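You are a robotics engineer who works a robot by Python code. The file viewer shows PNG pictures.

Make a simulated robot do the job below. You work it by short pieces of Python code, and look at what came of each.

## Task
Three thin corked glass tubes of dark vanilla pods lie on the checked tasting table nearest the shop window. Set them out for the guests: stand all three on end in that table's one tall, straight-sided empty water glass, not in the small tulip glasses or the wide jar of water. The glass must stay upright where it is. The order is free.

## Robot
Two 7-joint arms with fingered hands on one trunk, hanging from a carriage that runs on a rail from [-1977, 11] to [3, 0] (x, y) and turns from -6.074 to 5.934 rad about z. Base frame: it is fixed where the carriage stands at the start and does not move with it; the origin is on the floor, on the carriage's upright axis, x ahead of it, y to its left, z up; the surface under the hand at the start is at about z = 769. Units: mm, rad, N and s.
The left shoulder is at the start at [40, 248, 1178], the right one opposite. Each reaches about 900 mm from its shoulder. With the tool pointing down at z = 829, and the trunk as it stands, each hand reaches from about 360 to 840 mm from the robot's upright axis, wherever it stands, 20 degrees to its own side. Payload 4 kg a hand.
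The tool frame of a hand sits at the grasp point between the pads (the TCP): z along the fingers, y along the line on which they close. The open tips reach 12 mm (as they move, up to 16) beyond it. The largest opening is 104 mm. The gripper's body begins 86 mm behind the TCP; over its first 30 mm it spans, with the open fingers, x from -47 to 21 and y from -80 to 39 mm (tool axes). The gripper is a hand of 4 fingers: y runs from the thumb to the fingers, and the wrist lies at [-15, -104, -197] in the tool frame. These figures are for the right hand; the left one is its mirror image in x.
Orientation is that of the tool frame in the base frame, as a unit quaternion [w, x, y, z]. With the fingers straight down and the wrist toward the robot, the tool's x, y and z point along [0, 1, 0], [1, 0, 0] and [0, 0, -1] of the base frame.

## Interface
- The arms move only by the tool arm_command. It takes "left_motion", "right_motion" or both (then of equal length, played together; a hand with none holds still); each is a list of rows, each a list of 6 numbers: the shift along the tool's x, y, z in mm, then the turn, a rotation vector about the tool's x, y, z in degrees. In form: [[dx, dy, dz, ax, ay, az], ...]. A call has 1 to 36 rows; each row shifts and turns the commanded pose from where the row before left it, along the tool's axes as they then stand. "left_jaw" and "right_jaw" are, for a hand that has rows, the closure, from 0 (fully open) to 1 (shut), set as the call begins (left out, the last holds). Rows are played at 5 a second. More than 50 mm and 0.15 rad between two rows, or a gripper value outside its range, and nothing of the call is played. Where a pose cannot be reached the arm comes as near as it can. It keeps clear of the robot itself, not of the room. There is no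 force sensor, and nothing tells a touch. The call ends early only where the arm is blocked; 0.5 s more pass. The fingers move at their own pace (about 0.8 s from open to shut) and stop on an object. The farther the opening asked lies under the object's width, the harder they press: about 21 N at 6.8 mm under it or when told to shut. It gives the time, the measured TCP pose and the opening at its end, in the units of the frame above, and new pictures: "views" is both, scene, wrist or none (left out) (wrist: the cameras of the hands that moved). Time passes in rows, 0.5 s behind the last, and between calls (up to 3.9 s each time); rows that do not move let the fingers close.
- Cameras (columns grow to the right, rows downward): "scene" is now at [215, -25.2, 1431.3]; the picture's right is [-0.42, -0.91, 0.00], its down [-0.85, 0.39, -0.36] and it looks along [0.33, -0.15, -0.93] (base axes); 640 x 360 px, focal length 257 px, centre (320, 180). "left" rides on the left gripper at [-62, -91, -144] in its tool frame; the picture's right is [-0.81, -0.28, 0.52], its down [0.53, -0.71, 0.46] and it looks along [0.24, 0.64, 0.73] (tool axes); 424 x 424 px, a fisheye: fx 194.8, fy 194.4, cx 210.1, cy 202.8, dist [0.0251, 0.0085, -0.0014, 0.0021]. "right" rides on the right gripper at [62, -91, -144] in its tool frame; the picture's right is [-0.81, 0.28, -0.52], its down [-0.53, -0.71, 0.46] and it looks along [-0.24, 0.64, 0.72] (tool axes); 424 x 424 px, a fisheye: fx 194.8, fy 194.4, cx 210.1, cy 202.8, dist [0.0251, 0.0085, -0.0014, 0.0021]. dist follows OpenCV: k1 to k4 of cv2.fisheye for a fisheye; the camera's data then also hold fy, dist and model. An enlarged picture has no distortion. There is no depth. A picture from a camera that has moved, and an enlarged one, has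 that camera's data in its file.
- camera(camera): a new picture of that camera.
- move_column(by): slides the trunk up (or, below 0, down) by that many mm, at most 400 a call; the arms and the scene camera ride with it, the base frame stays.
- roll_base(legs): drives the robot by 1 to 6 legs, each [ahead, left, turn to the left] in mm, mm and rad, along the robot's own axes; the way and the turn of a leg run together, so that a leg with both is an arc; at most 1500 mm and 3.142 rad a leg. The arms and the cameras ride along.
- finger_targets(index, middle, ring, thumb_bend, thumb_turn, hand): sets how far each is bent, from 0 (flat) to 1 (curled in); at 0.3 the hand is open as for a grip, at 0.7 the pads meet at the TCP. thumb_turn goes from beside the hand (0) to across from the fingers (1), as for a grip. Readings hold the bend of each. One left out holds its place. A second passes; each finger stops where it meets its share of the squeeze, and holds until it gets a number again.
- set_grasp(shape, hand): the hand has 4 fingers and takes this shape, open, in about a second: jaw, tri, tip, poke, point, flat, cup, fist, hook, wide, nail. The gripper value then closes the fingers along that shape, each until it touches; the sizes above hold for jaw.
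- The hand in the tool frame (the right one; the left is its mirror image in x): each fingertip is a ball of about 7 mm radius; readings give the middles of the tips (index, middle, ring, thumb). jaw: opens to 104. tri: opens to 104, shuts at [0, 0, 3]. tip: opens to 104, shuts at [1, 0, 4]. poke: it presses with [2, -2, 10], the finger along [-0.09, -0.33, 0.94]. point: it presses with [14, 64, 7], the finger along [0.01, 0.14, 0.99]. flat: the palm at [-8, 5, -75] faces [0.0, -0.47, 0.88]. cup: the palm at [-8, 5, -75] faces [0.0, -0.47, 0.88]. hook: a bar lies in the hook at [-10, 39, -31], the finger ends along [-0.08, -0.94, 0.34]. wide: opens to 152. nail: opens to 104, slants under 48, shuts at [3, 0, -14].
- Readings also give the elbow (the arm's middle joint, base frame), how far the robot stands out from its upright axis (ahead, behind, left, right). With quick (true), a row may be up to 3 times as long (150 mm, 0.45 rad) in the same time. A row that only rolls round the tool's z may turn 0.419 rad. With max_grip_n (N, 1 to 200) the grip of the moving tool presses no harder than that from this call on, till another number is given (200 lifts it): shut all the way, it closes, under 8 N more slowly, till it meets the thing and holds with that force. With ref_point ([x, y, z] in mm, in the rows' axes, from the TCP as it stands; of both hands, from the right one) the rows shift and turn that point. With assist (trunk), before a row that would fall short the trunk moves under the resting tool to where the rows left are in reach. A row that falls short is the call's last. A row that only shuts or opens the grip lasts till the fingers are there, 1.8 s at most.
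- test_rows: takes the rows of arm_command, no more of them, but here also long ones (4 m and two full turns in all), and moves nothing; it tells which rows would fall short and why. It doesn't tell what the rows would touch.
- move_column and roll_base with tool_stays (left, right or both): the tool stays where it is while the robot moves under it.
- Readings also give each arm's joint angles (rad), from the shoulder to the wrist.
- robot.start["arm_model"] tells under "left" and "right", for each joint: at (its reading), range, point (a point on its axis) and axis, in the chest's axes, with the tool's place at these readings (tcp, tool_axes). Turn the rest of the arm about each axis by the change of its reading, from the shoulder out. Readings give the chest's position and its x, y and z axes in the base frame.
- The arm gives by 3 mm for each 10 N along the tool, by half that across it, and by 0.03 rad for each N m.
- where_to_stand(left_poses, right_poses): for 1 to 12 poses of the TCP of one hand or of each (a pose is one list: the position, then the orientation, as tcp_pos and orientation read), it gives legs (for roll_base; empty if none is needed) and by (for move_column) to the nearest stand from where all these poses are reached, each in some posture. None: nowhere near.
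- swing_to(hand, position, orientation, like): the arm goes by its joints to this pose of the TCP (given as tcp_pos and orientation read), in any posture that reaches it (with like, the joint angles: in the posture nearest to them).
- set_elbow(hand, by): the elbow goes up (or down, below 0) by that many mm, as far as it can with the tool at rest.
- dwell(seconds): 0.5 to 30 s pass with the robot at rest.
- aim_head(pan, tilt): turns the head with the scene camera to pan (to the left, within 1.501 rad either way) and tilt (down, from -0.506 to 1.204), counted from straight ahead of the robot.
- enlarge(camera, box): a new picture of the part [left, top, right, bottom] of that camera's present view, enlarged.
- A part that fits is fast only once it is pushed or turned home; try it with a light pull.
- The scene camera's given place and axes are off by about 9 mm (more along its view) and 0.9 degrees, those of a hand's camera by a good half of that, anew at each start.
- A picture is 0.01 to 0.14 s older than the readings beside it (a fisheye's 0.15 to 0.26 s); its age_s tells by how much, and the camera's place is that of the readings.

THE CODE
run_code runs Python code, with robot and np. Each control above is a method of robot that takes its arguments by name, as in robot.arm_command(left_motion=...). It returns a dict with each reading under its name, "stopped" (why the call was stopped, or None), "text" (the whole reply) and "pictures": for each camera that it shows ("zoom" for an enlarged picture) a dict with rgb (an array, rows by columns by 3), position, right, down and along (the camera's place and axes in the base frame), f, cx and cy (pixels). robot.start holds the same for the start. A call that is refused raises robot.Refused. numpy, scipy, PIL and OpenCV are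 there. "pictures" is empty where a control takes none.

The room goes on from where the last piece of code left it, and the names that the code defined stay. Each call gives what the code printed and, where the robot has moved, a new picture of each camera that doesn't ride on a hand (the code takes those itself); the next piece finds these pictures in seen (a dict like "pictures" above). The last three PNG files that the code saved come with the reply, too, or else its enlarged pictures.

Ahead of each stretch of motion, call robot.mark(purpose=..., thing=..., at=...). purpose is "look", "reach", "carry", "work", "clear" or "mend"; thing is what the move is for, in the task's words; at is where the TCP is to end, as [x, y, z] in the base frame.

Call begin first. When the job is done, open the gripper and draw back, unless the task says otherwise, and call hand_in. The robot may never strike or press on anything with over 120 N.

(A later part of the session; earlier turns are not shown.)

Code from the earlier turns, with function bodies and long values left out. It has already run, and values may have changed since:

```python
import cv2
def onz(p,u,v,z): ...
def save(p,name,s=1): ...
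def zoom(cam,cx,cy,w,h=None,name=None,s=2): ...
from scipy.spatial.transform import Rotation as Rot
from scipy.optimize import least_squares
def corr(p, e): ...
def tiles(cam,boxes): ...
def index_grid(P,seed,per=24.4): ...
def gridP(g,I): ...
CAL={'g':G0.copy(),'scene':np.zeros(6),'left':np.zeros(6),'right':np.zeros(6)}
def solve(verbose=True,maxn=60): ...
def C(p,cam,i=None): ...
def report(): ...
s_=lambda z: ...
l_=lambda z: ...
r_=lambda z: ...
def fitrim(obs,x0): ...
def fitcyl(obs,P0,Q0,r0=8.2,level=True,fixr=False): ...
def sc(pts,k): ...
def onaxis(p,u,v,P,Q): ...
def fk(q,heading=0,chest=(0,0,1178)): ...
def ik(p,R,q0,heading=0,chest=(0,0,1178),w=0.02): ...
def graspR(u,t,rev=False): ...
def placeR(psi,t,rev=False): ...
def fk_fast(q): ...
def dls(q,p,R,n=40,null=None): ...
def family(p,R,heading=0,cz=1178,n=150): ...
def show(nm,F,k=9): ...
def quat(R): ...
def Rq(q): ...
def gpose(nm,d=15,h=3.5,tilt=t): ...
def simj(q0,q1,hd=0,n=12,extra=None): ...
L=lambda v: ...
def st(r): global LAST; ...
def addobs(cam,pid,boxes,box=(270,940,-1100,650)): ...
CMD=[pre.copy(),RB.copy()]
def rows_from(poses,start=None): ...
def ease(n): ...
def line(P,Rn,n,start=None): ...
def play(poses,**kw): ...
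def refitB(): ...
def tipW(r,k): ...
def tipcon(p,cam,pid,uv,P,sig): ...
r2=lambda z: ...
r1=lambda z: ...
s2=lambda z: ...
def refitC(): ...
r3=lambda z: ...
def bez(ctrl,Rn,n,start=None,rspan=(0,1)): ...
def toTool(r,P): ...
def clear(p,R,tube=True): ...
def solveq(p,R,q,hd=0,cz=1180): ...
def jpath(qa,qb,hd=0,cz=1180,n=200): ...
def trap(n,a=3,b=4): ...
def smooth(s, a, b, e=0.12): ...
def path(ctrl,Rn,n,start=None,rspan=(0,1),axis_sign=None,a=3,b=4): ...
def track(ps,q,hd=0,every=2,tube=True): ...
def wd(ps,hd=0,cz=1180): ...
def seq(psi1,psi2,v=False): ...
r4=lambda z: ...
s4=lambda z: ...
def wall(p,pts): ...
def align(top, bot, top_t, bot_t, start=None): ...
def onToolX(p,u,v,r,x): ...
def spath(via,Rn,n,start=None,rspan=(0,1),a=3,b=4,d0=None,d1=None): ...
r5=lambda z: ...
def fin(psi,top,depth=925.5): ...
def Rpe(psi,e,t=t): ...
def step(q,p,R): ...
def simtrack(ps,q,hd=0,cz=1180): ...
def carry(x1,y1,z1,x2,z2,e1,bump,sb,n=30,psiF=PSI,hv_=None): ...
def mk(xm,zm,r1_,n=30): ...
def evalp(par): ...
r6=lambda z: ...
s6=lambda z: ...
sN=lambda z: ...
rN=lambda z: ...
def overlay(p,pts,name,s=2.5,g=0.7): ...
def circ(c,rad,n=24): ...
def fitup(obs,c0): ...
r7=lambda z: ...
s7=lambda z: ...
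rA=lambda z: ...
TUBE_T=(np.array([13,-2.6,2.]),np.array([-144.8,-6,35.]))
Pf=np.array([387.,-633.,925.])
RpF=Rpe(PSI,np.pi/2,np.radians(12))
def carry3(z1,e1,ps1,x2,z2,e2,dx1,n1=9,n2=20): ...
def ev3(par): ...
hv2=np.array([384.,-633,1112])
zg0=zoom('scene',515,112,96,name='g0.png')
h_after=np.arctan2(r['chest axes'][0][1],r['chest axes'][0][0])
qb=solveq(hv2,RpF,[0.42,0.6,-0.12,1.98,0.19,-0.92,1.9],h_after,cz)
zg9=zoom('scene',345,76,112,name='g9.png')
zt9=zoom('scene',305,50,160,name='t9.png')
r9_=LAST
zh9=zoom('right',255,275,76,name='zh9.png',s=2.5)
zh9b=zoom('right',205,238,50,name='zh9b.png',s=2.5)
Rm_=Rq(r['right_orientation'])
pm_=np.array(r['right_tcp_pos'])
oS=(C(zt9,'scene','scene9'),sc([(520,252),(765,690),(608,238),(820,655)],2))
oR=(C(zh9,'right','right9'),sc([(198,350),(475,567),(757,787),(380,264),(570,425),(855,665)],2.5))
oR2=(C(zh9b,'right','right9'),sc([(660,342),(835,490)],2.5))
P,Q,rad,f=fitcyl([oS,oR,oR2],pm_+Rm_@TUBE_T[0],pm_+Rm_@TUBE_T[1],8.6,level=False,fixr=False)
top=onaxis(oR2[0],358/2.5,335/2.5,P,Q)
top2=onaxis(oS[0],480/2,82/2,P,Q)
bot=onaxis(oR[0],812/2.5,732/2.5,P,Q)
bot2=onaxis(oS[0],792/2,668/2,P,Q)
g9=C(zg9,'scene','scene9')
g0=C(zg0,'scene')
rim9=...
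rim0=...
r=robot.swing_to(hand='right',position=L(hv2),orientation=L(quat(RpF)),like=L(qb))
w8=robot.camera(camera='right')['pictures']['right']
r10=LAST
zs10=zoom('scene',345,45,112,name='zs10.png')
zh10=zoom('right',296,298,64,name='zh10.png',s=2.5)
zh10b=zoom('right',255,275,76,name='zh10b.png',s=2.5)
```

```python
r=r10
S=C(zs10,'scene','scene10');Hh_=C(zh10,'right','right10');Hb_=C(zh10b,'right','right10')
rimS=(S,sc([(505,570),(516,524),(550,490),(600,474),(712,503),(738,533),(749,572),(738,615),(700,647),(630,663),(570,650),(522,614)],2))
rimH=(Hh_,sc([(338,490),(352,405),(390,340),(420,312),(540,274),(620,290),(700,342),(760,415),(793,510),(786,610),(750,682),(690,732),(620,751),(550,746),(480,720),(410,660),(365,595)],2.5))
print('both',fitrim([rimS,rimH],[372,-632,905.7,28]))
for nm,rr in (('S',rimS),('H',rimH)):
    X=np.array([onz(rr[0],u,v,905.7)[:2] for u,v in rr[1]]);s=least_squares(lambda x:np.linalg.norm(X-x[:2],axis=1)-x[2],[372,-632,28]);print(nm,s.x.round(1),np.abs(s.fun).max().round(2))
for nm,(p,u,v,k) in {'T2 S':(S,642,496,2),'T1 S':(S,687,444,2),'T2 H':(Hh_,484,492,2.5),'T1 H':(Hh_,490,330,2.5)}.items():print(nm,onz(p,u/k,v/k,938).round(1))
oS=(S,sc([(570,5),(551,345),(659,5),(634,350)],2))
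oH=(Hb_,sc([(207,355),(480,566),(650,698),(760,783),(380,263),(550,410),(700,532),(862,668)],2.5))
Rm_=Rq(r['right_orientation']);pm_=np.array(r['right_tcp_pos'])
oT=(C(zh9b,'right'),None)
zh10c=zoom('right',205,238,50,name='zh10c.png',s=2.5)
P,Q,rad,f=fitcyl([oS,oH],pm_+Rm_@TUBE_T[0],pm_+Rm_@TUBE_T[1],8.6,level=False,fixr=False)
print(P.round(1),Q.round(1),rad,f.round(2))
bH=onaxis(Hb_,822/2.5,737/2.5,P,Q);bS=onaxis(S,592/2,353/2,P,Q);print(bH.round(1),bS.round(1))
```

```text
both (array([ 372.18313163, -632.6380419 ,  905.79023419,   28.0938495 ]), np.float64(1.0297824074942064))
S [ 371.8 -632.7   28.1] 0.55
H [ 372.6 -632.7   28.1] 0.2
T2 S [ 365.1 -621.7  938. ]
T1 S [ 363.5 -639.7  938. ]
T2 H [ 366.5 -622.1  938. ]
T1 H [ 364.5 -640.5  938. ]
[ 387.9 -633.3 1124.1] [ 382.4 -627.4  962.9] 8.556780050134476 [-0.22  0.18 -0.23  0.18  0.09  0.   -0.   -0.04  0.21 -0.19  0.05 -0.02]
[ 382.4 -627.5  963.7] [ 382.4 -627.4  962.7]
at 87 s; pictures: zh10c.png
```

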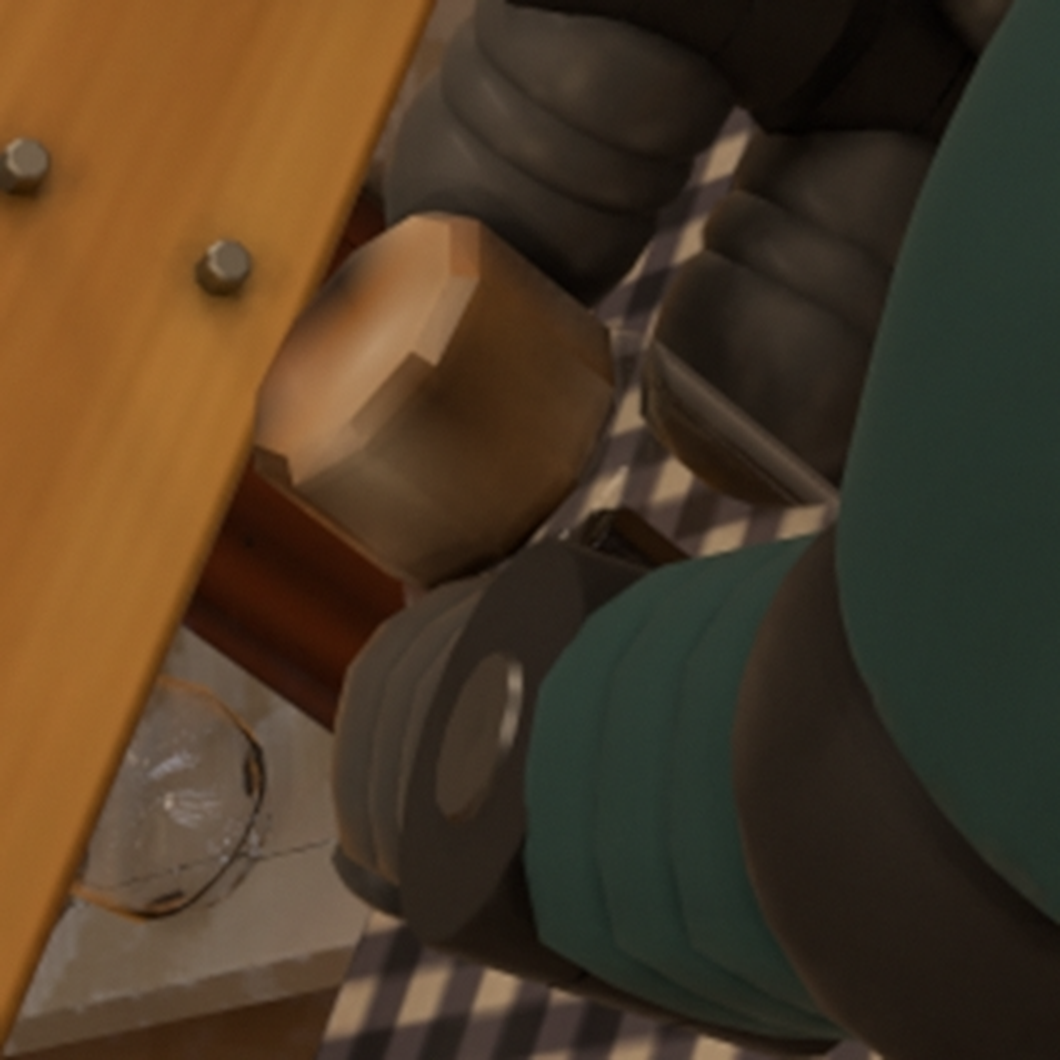

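```python
Hc_=C(zh10c,'right','right10')
oH2=(Hc_,sc([(660,342),(835,490)],2.5))
P,Q,rad,f=fitcyl([oS,oH,oH2],P,Q,8.6,level=False,fixr=True);print(rad,f.round(2))
top=onaxis(Hc_,355/2.5,335/2.5,P,Q);bot=(onaxis(Hb_,822/2.5,737/2.5,P,Q)+onaxis(S,592/2,353/2,P,Q))/2
print(top.round(1),bot.round(1),np.linalg.norm(top-bot))
# tube relative to the COMMANDED pose
TC=[CMD[1].T@(X-CMD[0]) for X in (top,bot)];print('cmd frame',[x.round(1) for x in TC])
print('meas frame',[toTool(r,X).round(1) for X in (top,bot)])
# true tool pose from hand-camera calibration
q_=np.array(r['right_joint angles'])
ps=line(Pf,RpF,12)
Q_,E,M,EL,dq=simtrack(ps,q_,h_after,1179.7);print(np.c_[Q_,M,E].round(2));print(EL.round()[::3])
print(robot.test_rows(right_motion=rows_from(ps))['text'])
```

```text
8.5860908276003 [-0.26  0.15 -0.25  0.16  0.06 -0.02 -0.03 -0.07  0.18 -0.22  0.02 -0.06  0.04 -0.04 -0.07]
[ 387.9 -633.3 1123.4] [ 382.4 -627.4  963.2] 160.43624774573448
cmd frame [array([12. ,  0.3,  1.5]), array([-145.9,   -5.6,   29.4])]
meas frame [array([12.2, -0.3,  1.4]), array([-145.8,   -5.8,   29.2])]
[[ 0.85  1.13 -0.86  1.96  0.11 -0.82  2.66  0.35  0.  ]
 [ 0.82  1.12 -0.87  1.96  0.08 -0.8   2.68  0.32  0.  ]
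 [ 0.79  1.11 -0.87  1.95  0.03 -0.79  2.71  0.29  0.  ]
 [ 0.76  1.1  -0.87  1.93 -0.02 -0.77  2.75  0.26  0.  ]
 [ 0.72  1.09 -0.88  1.91 -0.08 -0.76  2.78  0.22  0.  ]
 [ 0.69  1.07 -0.88  1.89 -0.15 -0.74  2.82  0.18  0.  ]
 [ 0.65  1.05 -0.88  1.86 -0.21 -0.72  2.86  0.14  0.  ]
 [ 0.62  1.03 -0.88  1.84 -0.27 -0.7   2.9   0.1   0.  ]
 [ 0.59  1.01 -0.88  1.81 -0.33 -0.69  2.93  0.07  0.  ]
 [ 0.56  0.99 -0.88  1.78 -0.38 -0.67  2.97  0.04  0.  ]
 [ 0.55  0.97 -0.87  1.76 -0.42 -0.66  2.99  0.01  0.  ]
 [ 0.51  0.95 -0.85  1.74 -0.45 -0.65  2.99  0.01  0.  ]]
[[-162. -535. 1088.]
 [-164. -529. 1072.]
 [-162. -520. 1047.]
 [-158. -508. 1024.]]
every row is in reach
right fingertips at the last pose, as now bent (base frame): [[393.0, -646.0, 933.0], [389.0, -645.0, 917.0], [347.0, -632.0, 906.0], [390.0, -618.0, 925.0]]
at 87 s; pictures: scene
```

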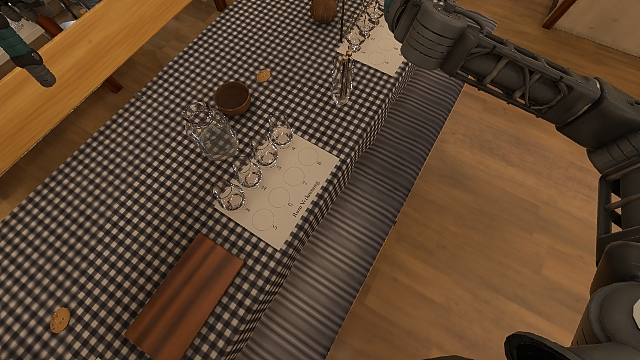

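```python
r=robot.set_elbow(hand='right',by=-100);st(r)
print('meas-cmd',np.array(r['right_tcp_pos'])-CMD[0],np.degrees(Rot.from_matrix(Rq(r['right_orientation'])@CMD[1].T).as_rotvec()).round(2))
r11=r
TS11=addobs('scene','scene11',[[160,0,320,90],[80,130,240,220],[20,220,180,310],[280,60,400,128],[180,60,340,150]])
T11=addobs('right','right11',[[200,270,280,350],[180,330,260,410],[260,330,330,400],[230,250,300,320]])
solve(False);print(CAL['scene11'].round(4),CAL['right11'].round(4))
zs11=zoom('scene',345,45,112,name='zs11.png')
zh11=zoom('right',296,298,64,name='zh11.png',s=2.5)
zh11b=zoom('right',255,275,76)
ps=line(Pf,RpF,12)
Q_,E,M,EL,dq=simtrack(ps,np.array(r['right_joint angles']),h_after,r['chest position'][2]);print(np.c_[Q_,M,E].round(2)[::3],M.min())
```

```text
stopped None | t 88.2 | tcp [383.6, -633.9, 1111.8] [0.001, 0.777, -0.001, 0.629] w 13.8
  q [0.482, 0.787, -0.302, 1.969, 0.185, -0.89, 2.147] elbow [-129.1, -483.5, 982.5] chest [-0.7, -0.8, 1179.2] base [1.2, -1.9, -0.61]
  tips [[9.5, 13.0, 3.3], [-8.3, 12.3, 3.6], [-26.4, -0.6, -34.8], [0.3, -15.0, 3.1]] bend [0.66, 0.66, 0.83, 0.64, 1.0]
meas-cmd [-0.4 -0.9 -0.2] [-0.02  0.02 -0.16]
[(239, [-0.4, 0.6]), (128, [-0.3, 0.1]), (97, [0.5, -1.1]), (76, [-0.5, 0.2]), (133, [-0.9, 0.7])]
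[(126, [2.3, 1.0]), (124, [1.4, 1.5]), (68, [2.0, 0.1]), (55, [2.1, 0.8])]
[-0.0592 -0.5185 -0.8408 -0.0004  0.0002 -0.0005] [-0.1873  0.1734 -1.2358  0.0027  0.0035  0.0003]
[[ 0.46  0.78 -0.3   1.96  0.17 -0.87  2.15  0.55  0.  ]
 [ 0.38  0.75 -0.3   1.93  0.07 -0.78  2.19  0.58  0.  ]
 [ 0.28  0.69 -0.3   1.87 -0.05 -0.67  2.23  0.65  0.  ]
 [ 0.22  0.62 -0.29  1.78 -0.17 -0.56  2.27  0.73  0.  ]] 0.5497357338699973
at 88 s; pictures: scene, zs11.png, zh11.png
```

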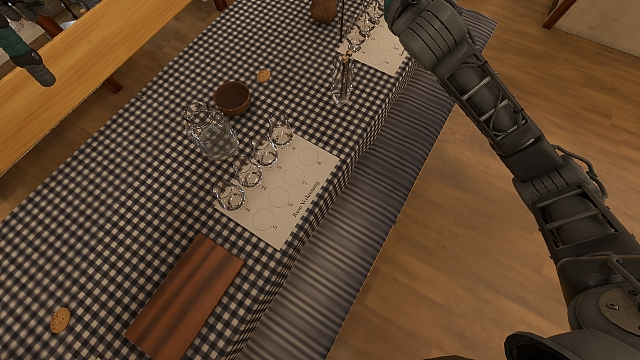

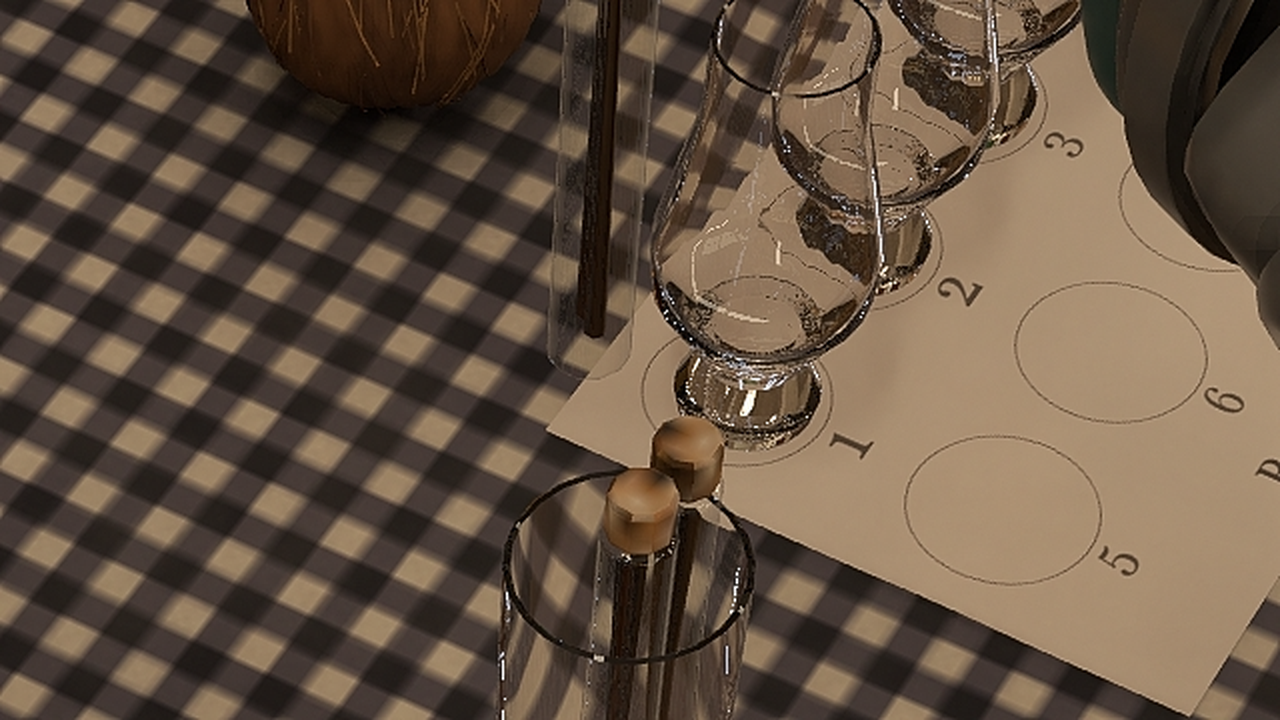

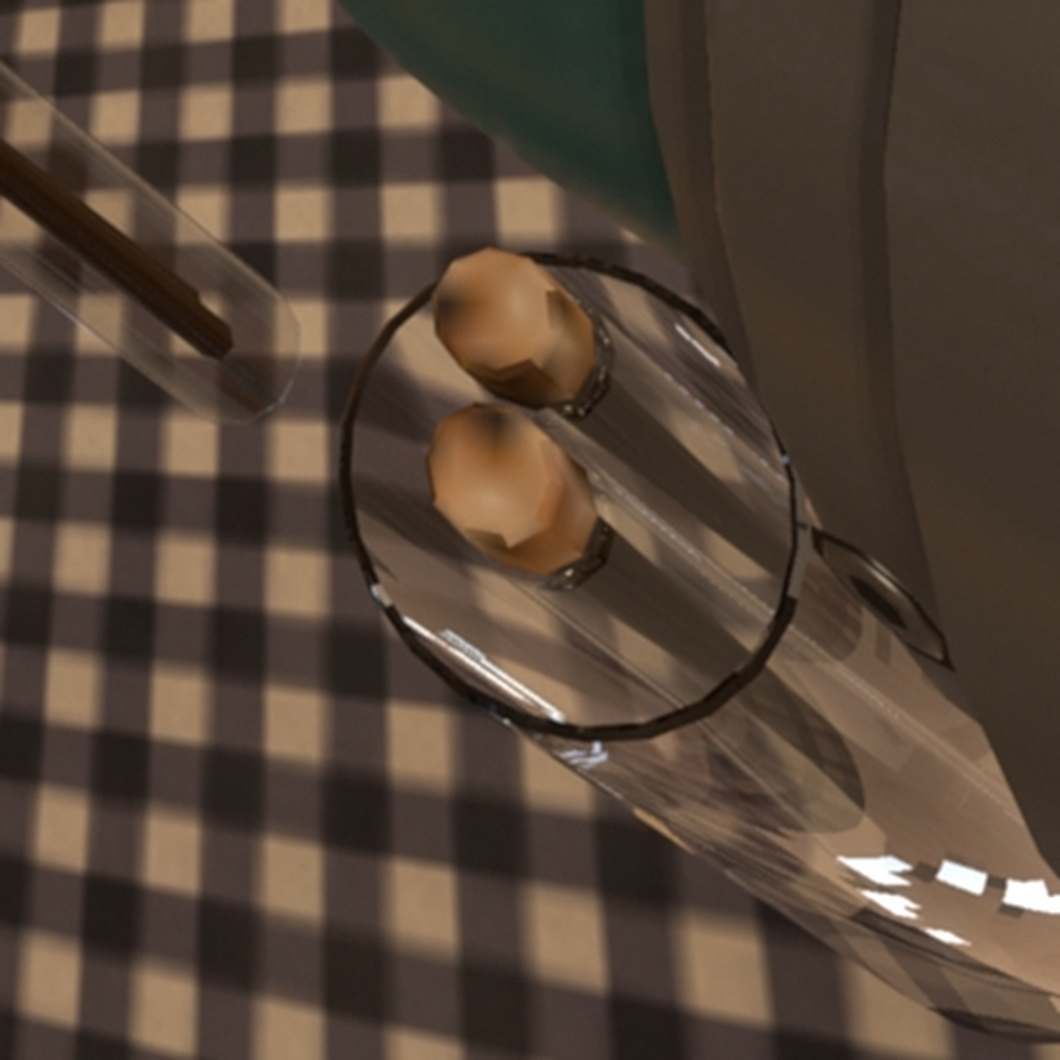

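```python
r=r11
S=C(zs11,'scene','scene11');Hh_=C(zh11,'right','right11');Hb_=C(zh11b,'right','right11');
zh11c=zoom('right',205,238,50);Hc_=C(zh11c,'right','right11')
rimS=(S,sc([(u+1.5,v-1) for u,v in [(505,570),(516,524),(550,490),(600,474),(712,503),(738,533),(749,572),(738,615),(700,647),(630,663),(570,650),(522,614)]],2))
rimH=(Hh_,sc([(345,470),(360,390),(397,322),(428,295),(548,258),(628,275),(708,327),(762,400),(797,492),(792,592),(757,667),(698,714),(627,734),(556,729),(486,703),(418,645),(373,585)],2.5))
print('both',fitrim([rimS,rimH],[372,-632,905.7,28]))
for nm,rr in (('S',rimS),('H',rimH)):
    X=np.array([onz(rr[0],u,v,905.7)[:2] for u,v in rr[1]]);s=least_squares(lambda x:np.linalg.norm(X-x[:2],axis=1)-x[2],[372,-632,28]);print(nm,s.x.round(1),np.abs(s.fun).max().round(2))
for nm,(p,u,v,k) in {'T2 S':(S,644,494,2),'T1 S':(S,689,443,2),'T2 H':(Hh_,492,475,2.5),'T1 H':(Hh_,497,314,2.5)}.items():print(nm,onz(p,u/k,v/k,938).round(1))
oS=(S,sc([(567,5),(548,345),(657,5),(631,350)],2))
oH=(Hb_,sc([(207,355),(480,566),(650,698),(760,783),(380,263),(550,410),(700,532),(862,668)],2.5))
oH2=(Hc_,sc([(660,342),(835,490)],2.5))
P,Q,rad,f=fitcyl([oS,oH,oH2],P,Q,8.6,level=False,fixr=True);print(rad,f.round(2))
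top=onaxis(Hc_,355/2.5,335/2.5,P,Q);bot=(onaxis(Hb_,821/2.5,737/2.5,P,Q)+onaxis(S,589/2,353/2,P,Q))/2
print(top.round(1),bot.round(1),np.linalg.norm(top-bot))
print('meas frame',[toTool(r,X).round(1) for X in (top,bot)])
overlay(Hh_,[(circ([372.2,-632.7,905.8],28.1,48),(0,255,0)),(circ(bot,8.6),(255,0,0))],'ov.png')
```

```text
both (array([ 372.15680951, -632.41968095,  906.23201514,   28.04164931]), np.float64(1.0078498319608578))
S [ 372.  -632.9   28.1] 0.56
H [ 372.7 -632.6   28.1] 0.45
T2 S [ 365.3 -622.2  938. ]
T1 S [ 363.6 -639.9  938. ]
T2 H [ 366.5 -622.1  938. ]
T1 H [ 364.4 -640.4  938. ]
8.575012871564413 [-0.19  0.12 -0.16  0.14  0.01 -0.07 -0.07 -0.11  0.15 -0.26 -0.03 -0.12  0.03 -0.05 -0.12]
[ 388.  -632.2 1123.5] [ 382.6 -625.3  964.8] 158.99426851020795
meas frame [array([12.4, -1.7,  1.9]), array([-144. ,   -8.7,   29.6])]
at 88 s; pictures: ov.png
```

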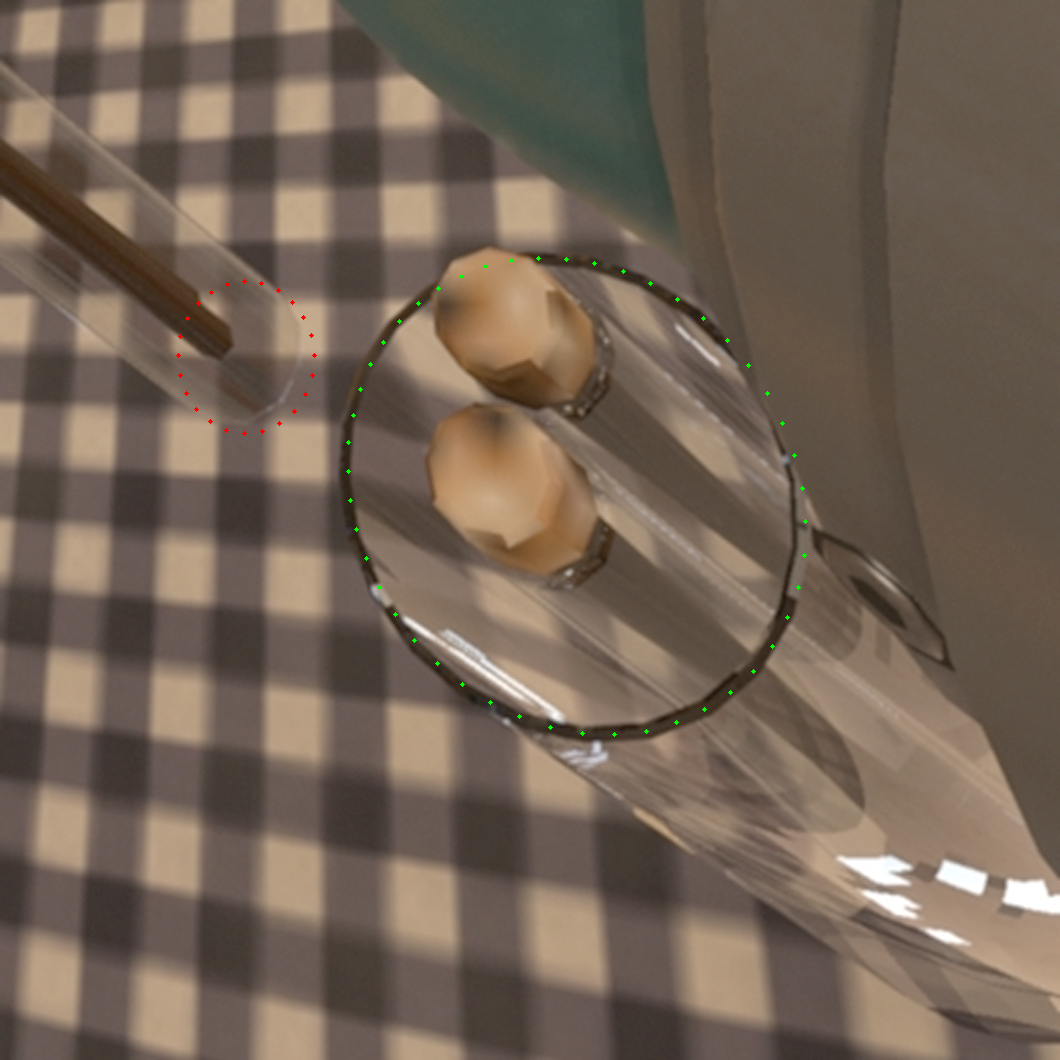

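```python
Gc=np.array([372.3,-632.7,0])
TC=[CMD[1].T@(X-CMD[0]) for X in (top,bot)]
def tubepose(bx,by,bz,tiltx,tilty=0.,start=None,TCx=None):
    p,R=start or CMD;T=TCx or TC;t_,b_=p+R@T[0],p+R@T[1]
    B=Gc+[bx,by,bz];return align(t_,b_,B+160*np.array([np.tan(np.radians(tiltx)),np.tan(np.radians(tilty)),1]),B,start=(p,R))
zs_=np.array([963,959.5,954,946,936,924,911,897,883,869,856,845,837,833])
ps=[]
b0=bot-Gc;ty0=np.degrees(np.arctan2(top[1]-bot[1],top[2]-bot[2]));tx0=np.degrees(np.arctan2(top[0]-bot[0],top[2]-bot[2]));print(b0,tx0,ty0)
for i,z_ in enumerate(zs_):
    s=[0.25,0.65,0.92,1][min(i,3)];u=np.clip((900-z_)/67,0,1)
    ps.append(tubepose(b0[0]+(12.8-b0[0])*s-0.8*u,b0[1]+(-0.4-b0[1])*s,z_,tx0+(2.4-tx0)*u,ty0*(1-s)+0.1*s))
print(np.array(rows_from(ps)).round(1));print(ps[-1][0].round(1))
print(robot.test_rows(right_motion=rows_from(ps))['text'])
r=play(ps)
r12=r
zs12=zoom('scene',350,55,128,name='zs12.png')
w12=robot.camera(camera='right')['pictures']['right'];save(w12,'h12.png',2)
```

```text
[ 10.25419806   7.43891528 964.7722421 ] 1.9824151437497843 -2.488986478936299
[[ -1.5   0.3   1.   -0.1   0.   -0.6]
 [ -3.1   0.4   1.7  -0.2  -0.   -1. ]
 [ -5.2   0.2   1.8  -0.1   0.   -0.7]
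 [ -7.8  -0.2   1.9  -0.   -0.   -0.2]
 [ -9.8  -0.5   2.1   0.    0.    0. ]
 [-11.7  -0.5   2.5   0.    0.    0. ]
 [-12.7  -0.6   2.7   0.    0.    0. ]
 [-13.7  -0.6   2.9   0.   -0.   -0. ]
 [-13.7  -0.6   3.    0.   -0.1  -0. ]
 [-13.7  -0.6   3.    0.   -0.1  -0. ]
 [-12.7  -0.6   2.8   0.   -0.1  -0. ]
 [-10.7  -0.5   2.4   0.   -0.1  -0. ]
 [ -7.8  -0.4   1.7   0.   -0.   -0. ]
 [ -3.9  -0.2   0.9   0.   -0.   -0. ]]
[ 386.8 -634.2  980.4]
every row is in reach
right fingertips at the last pose, as now bent (base frame): [[393.0, -647.0, 989.0], [389.0, -647.0, 972.0], [347.0, -634.0, 962.0], [390.0, -619.0, 979.0]]
stopped None | t 91.3 | tcp [386.6, -634.3, 980.2] [0.02, 0.779, 0.016, 0.626] w 11.2
  q [0.248, 0.648, -0.279, 1.833, -0.131, -0.609, 2.213] elbow [-143.7, -436.0, 929.2] chest [-0.3, 0.6, 1179.2] base [1.2, -1.9, -0.61]
  tips [[8.0, 12.7, 4.1], [-7.5, 11.1, 4.3], [-25.8, 5.4, -26.8], [0.5, -12.9, 1.7]] bend [0.66, 0.67, 0.78, 0.65, 1.0]
  meas-cmd [-0.2 -0.1 -0.2] [-0.35  0.01 -0.12]
at 91 s; pictures: scene, zs12.png, h12.png
```

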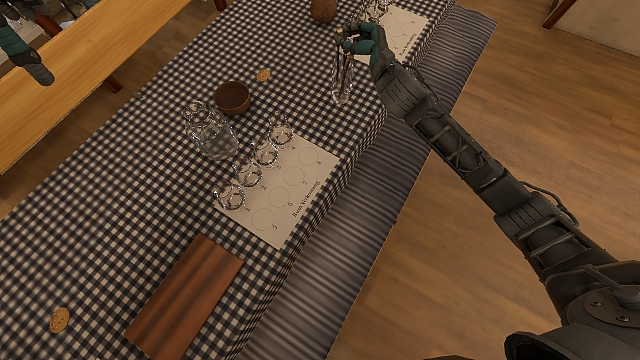

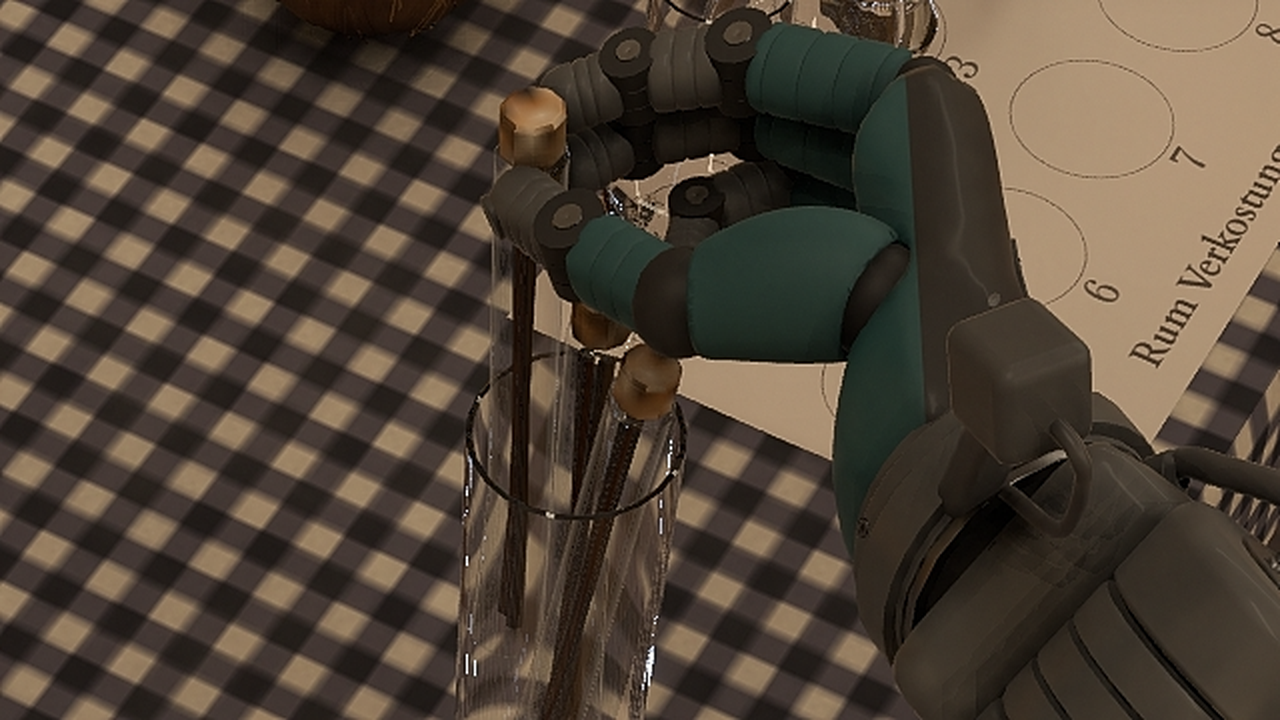

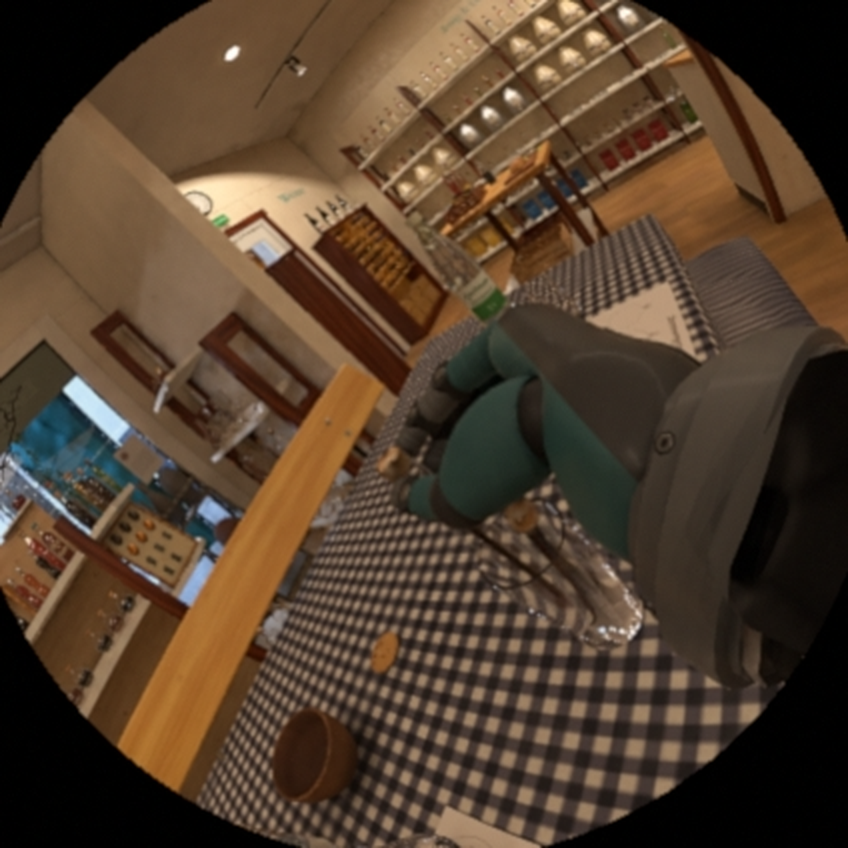

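```python
print(r12['text'][-900:])
zs12b=zoom('scene',344,80,100,name='zs12b.png')
zh12=zoom('right',275,282,100,name='zh12.png',s=2.5)
zh12c=zoom('right',205,238,50,name='zh12c.png',s=2.5)
```

```text
[[-6.6, 57.9, 2.9], [10.8, 59.2, 4.0], [28.0, 59.7, 0.1], [0.3, -58.3, 1.6]]
left_joint angles: [1.637, 0.621, -1.028, 1.644, 1.115, -1.763, 0.848]
left_elbow: [500.1, 157.3, 1213.8]
right_tcp_pos: [386.6, -634.3, 980.2]
right_orientation: [0.02, 0.779, 0.016, 0.626]
right_width: 11.2
right_shape: fingers
right_bend: [0.66, 0.67, 0.78, 0.65, 1.0]
right_fingertips: [[8.0, 12.7, 4.1], [-7.5, 11.1, 4.3], [-25.8, 5.4, -26.8], [0.5, -12.9, 1.7]]
right_joint angles: [0.248, 0.648, -0.279, 1.833, -0.131, -0.609, 2.213]
right_elbow: [-143.7, -436.0, 929.2]
right joints allow a turn about the tool's z of: [2.618, -5.76]
trunk travel left (down, up): [-302.0, 461.0]
robot x, y, heading: [1.2, -1.9, -0.61]
stands out: [701.0, 94.0, 498.0, 516.0]
chest position: [-0.3, 0.6, 1179.2]
chest axes: [[0.8193, -0.5734, -0.0001], [0.5734, 0.8193, 0.0001], [0.0, -0.0001, 1.0]]
head pan, tilt: [-0.429, 1.201]
at 91 s; pictures: zs12b.png, zh12.png, zh12c.png
```

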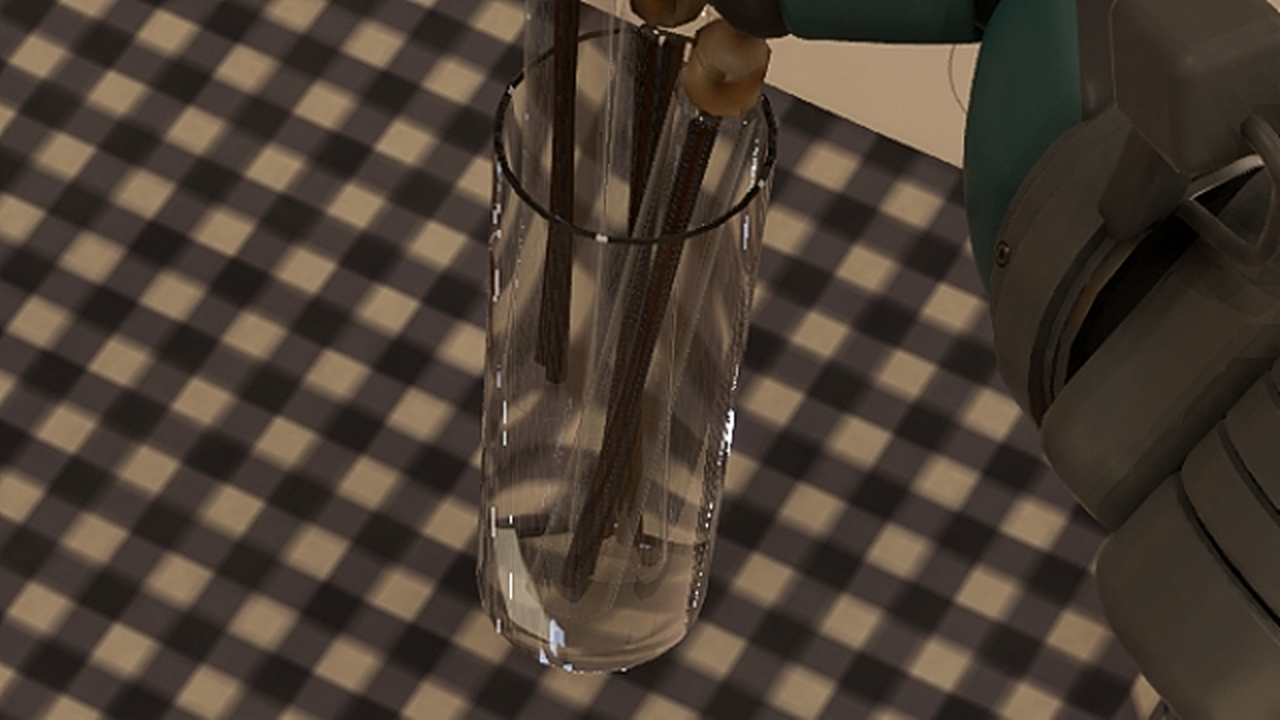

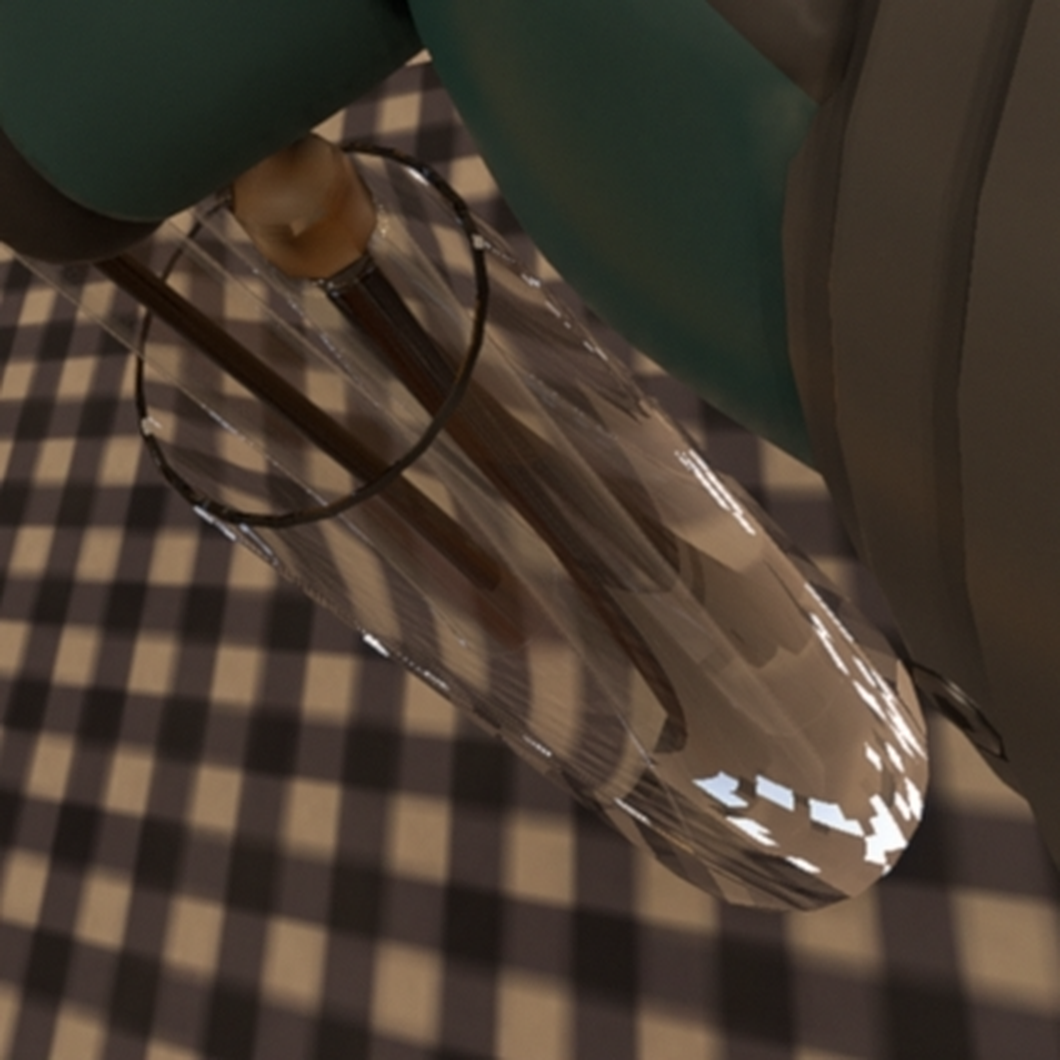

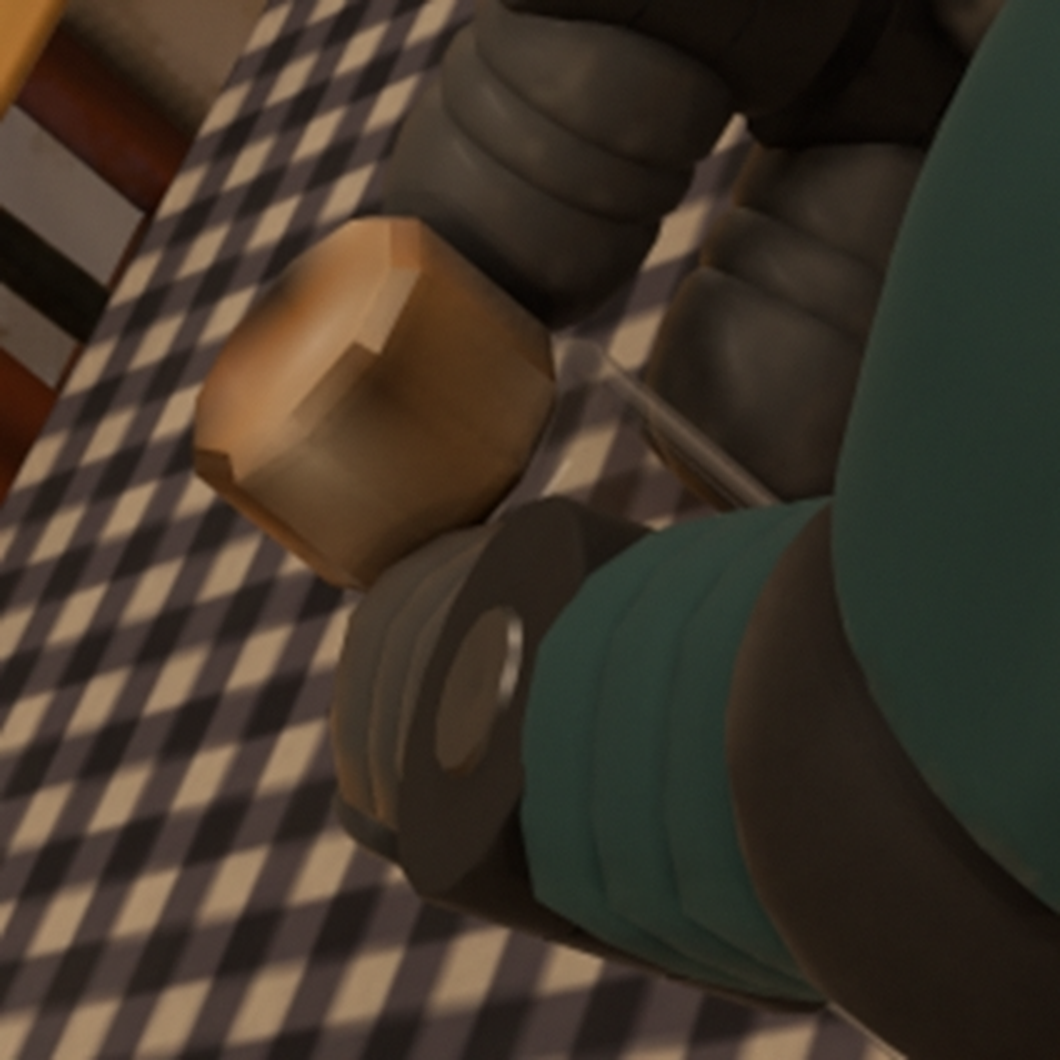

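```python
TS12=addobs('scene','scene12',[[160,0,320,90],[80,130,240,220],[20,220,180,310],[260,60,340,128],[180,60,320,150]])
T12=addobs('right','right12',[[190,270,250,340],[180,320,260,400],[240,330,330,400],[150,300,220,370]])
solve(False);print(CAL['scene12'].round(4),CAL['right12'].round(4))
def bright(p,name,s=2,g=0.6):
    im=cv2.resize(p['rgb'],None,fx=s,fy=s,interpolation=cv2.INTER_CUBIC);save((255*(im/255.)**g).astype(np.uint8),name)
za12=zoom('scene',346,50,80);bright(za12,'a.png')
zb12=zoom('scene',344,82,80);bright(zb12,'b.png')
zc12=zoom('right',260,270,64);bright(zc12,'c.png',2.5)
```

```text
[(238, [0.4, 1.1]), (128, [0.4, 0.8]), (97, [1.3, -0.2]), (86, [-0.3, 1.2]), (133, [-0.3, 1.2])]
[(46, [2.5, 2.5]), (64, [2.0, 2.7]), (37, [2.6, 1.1]), (85, [3.5, 2.4])]
[-0.1802 -0.9635 -1.1312 -0.0006  0.0014 -0.001 ] [ 0.5106 -1.3915 -0.8795  0.0017  0.0038 -0.0009]
at 91 s; pictures: a.png, b.png, c.png
```

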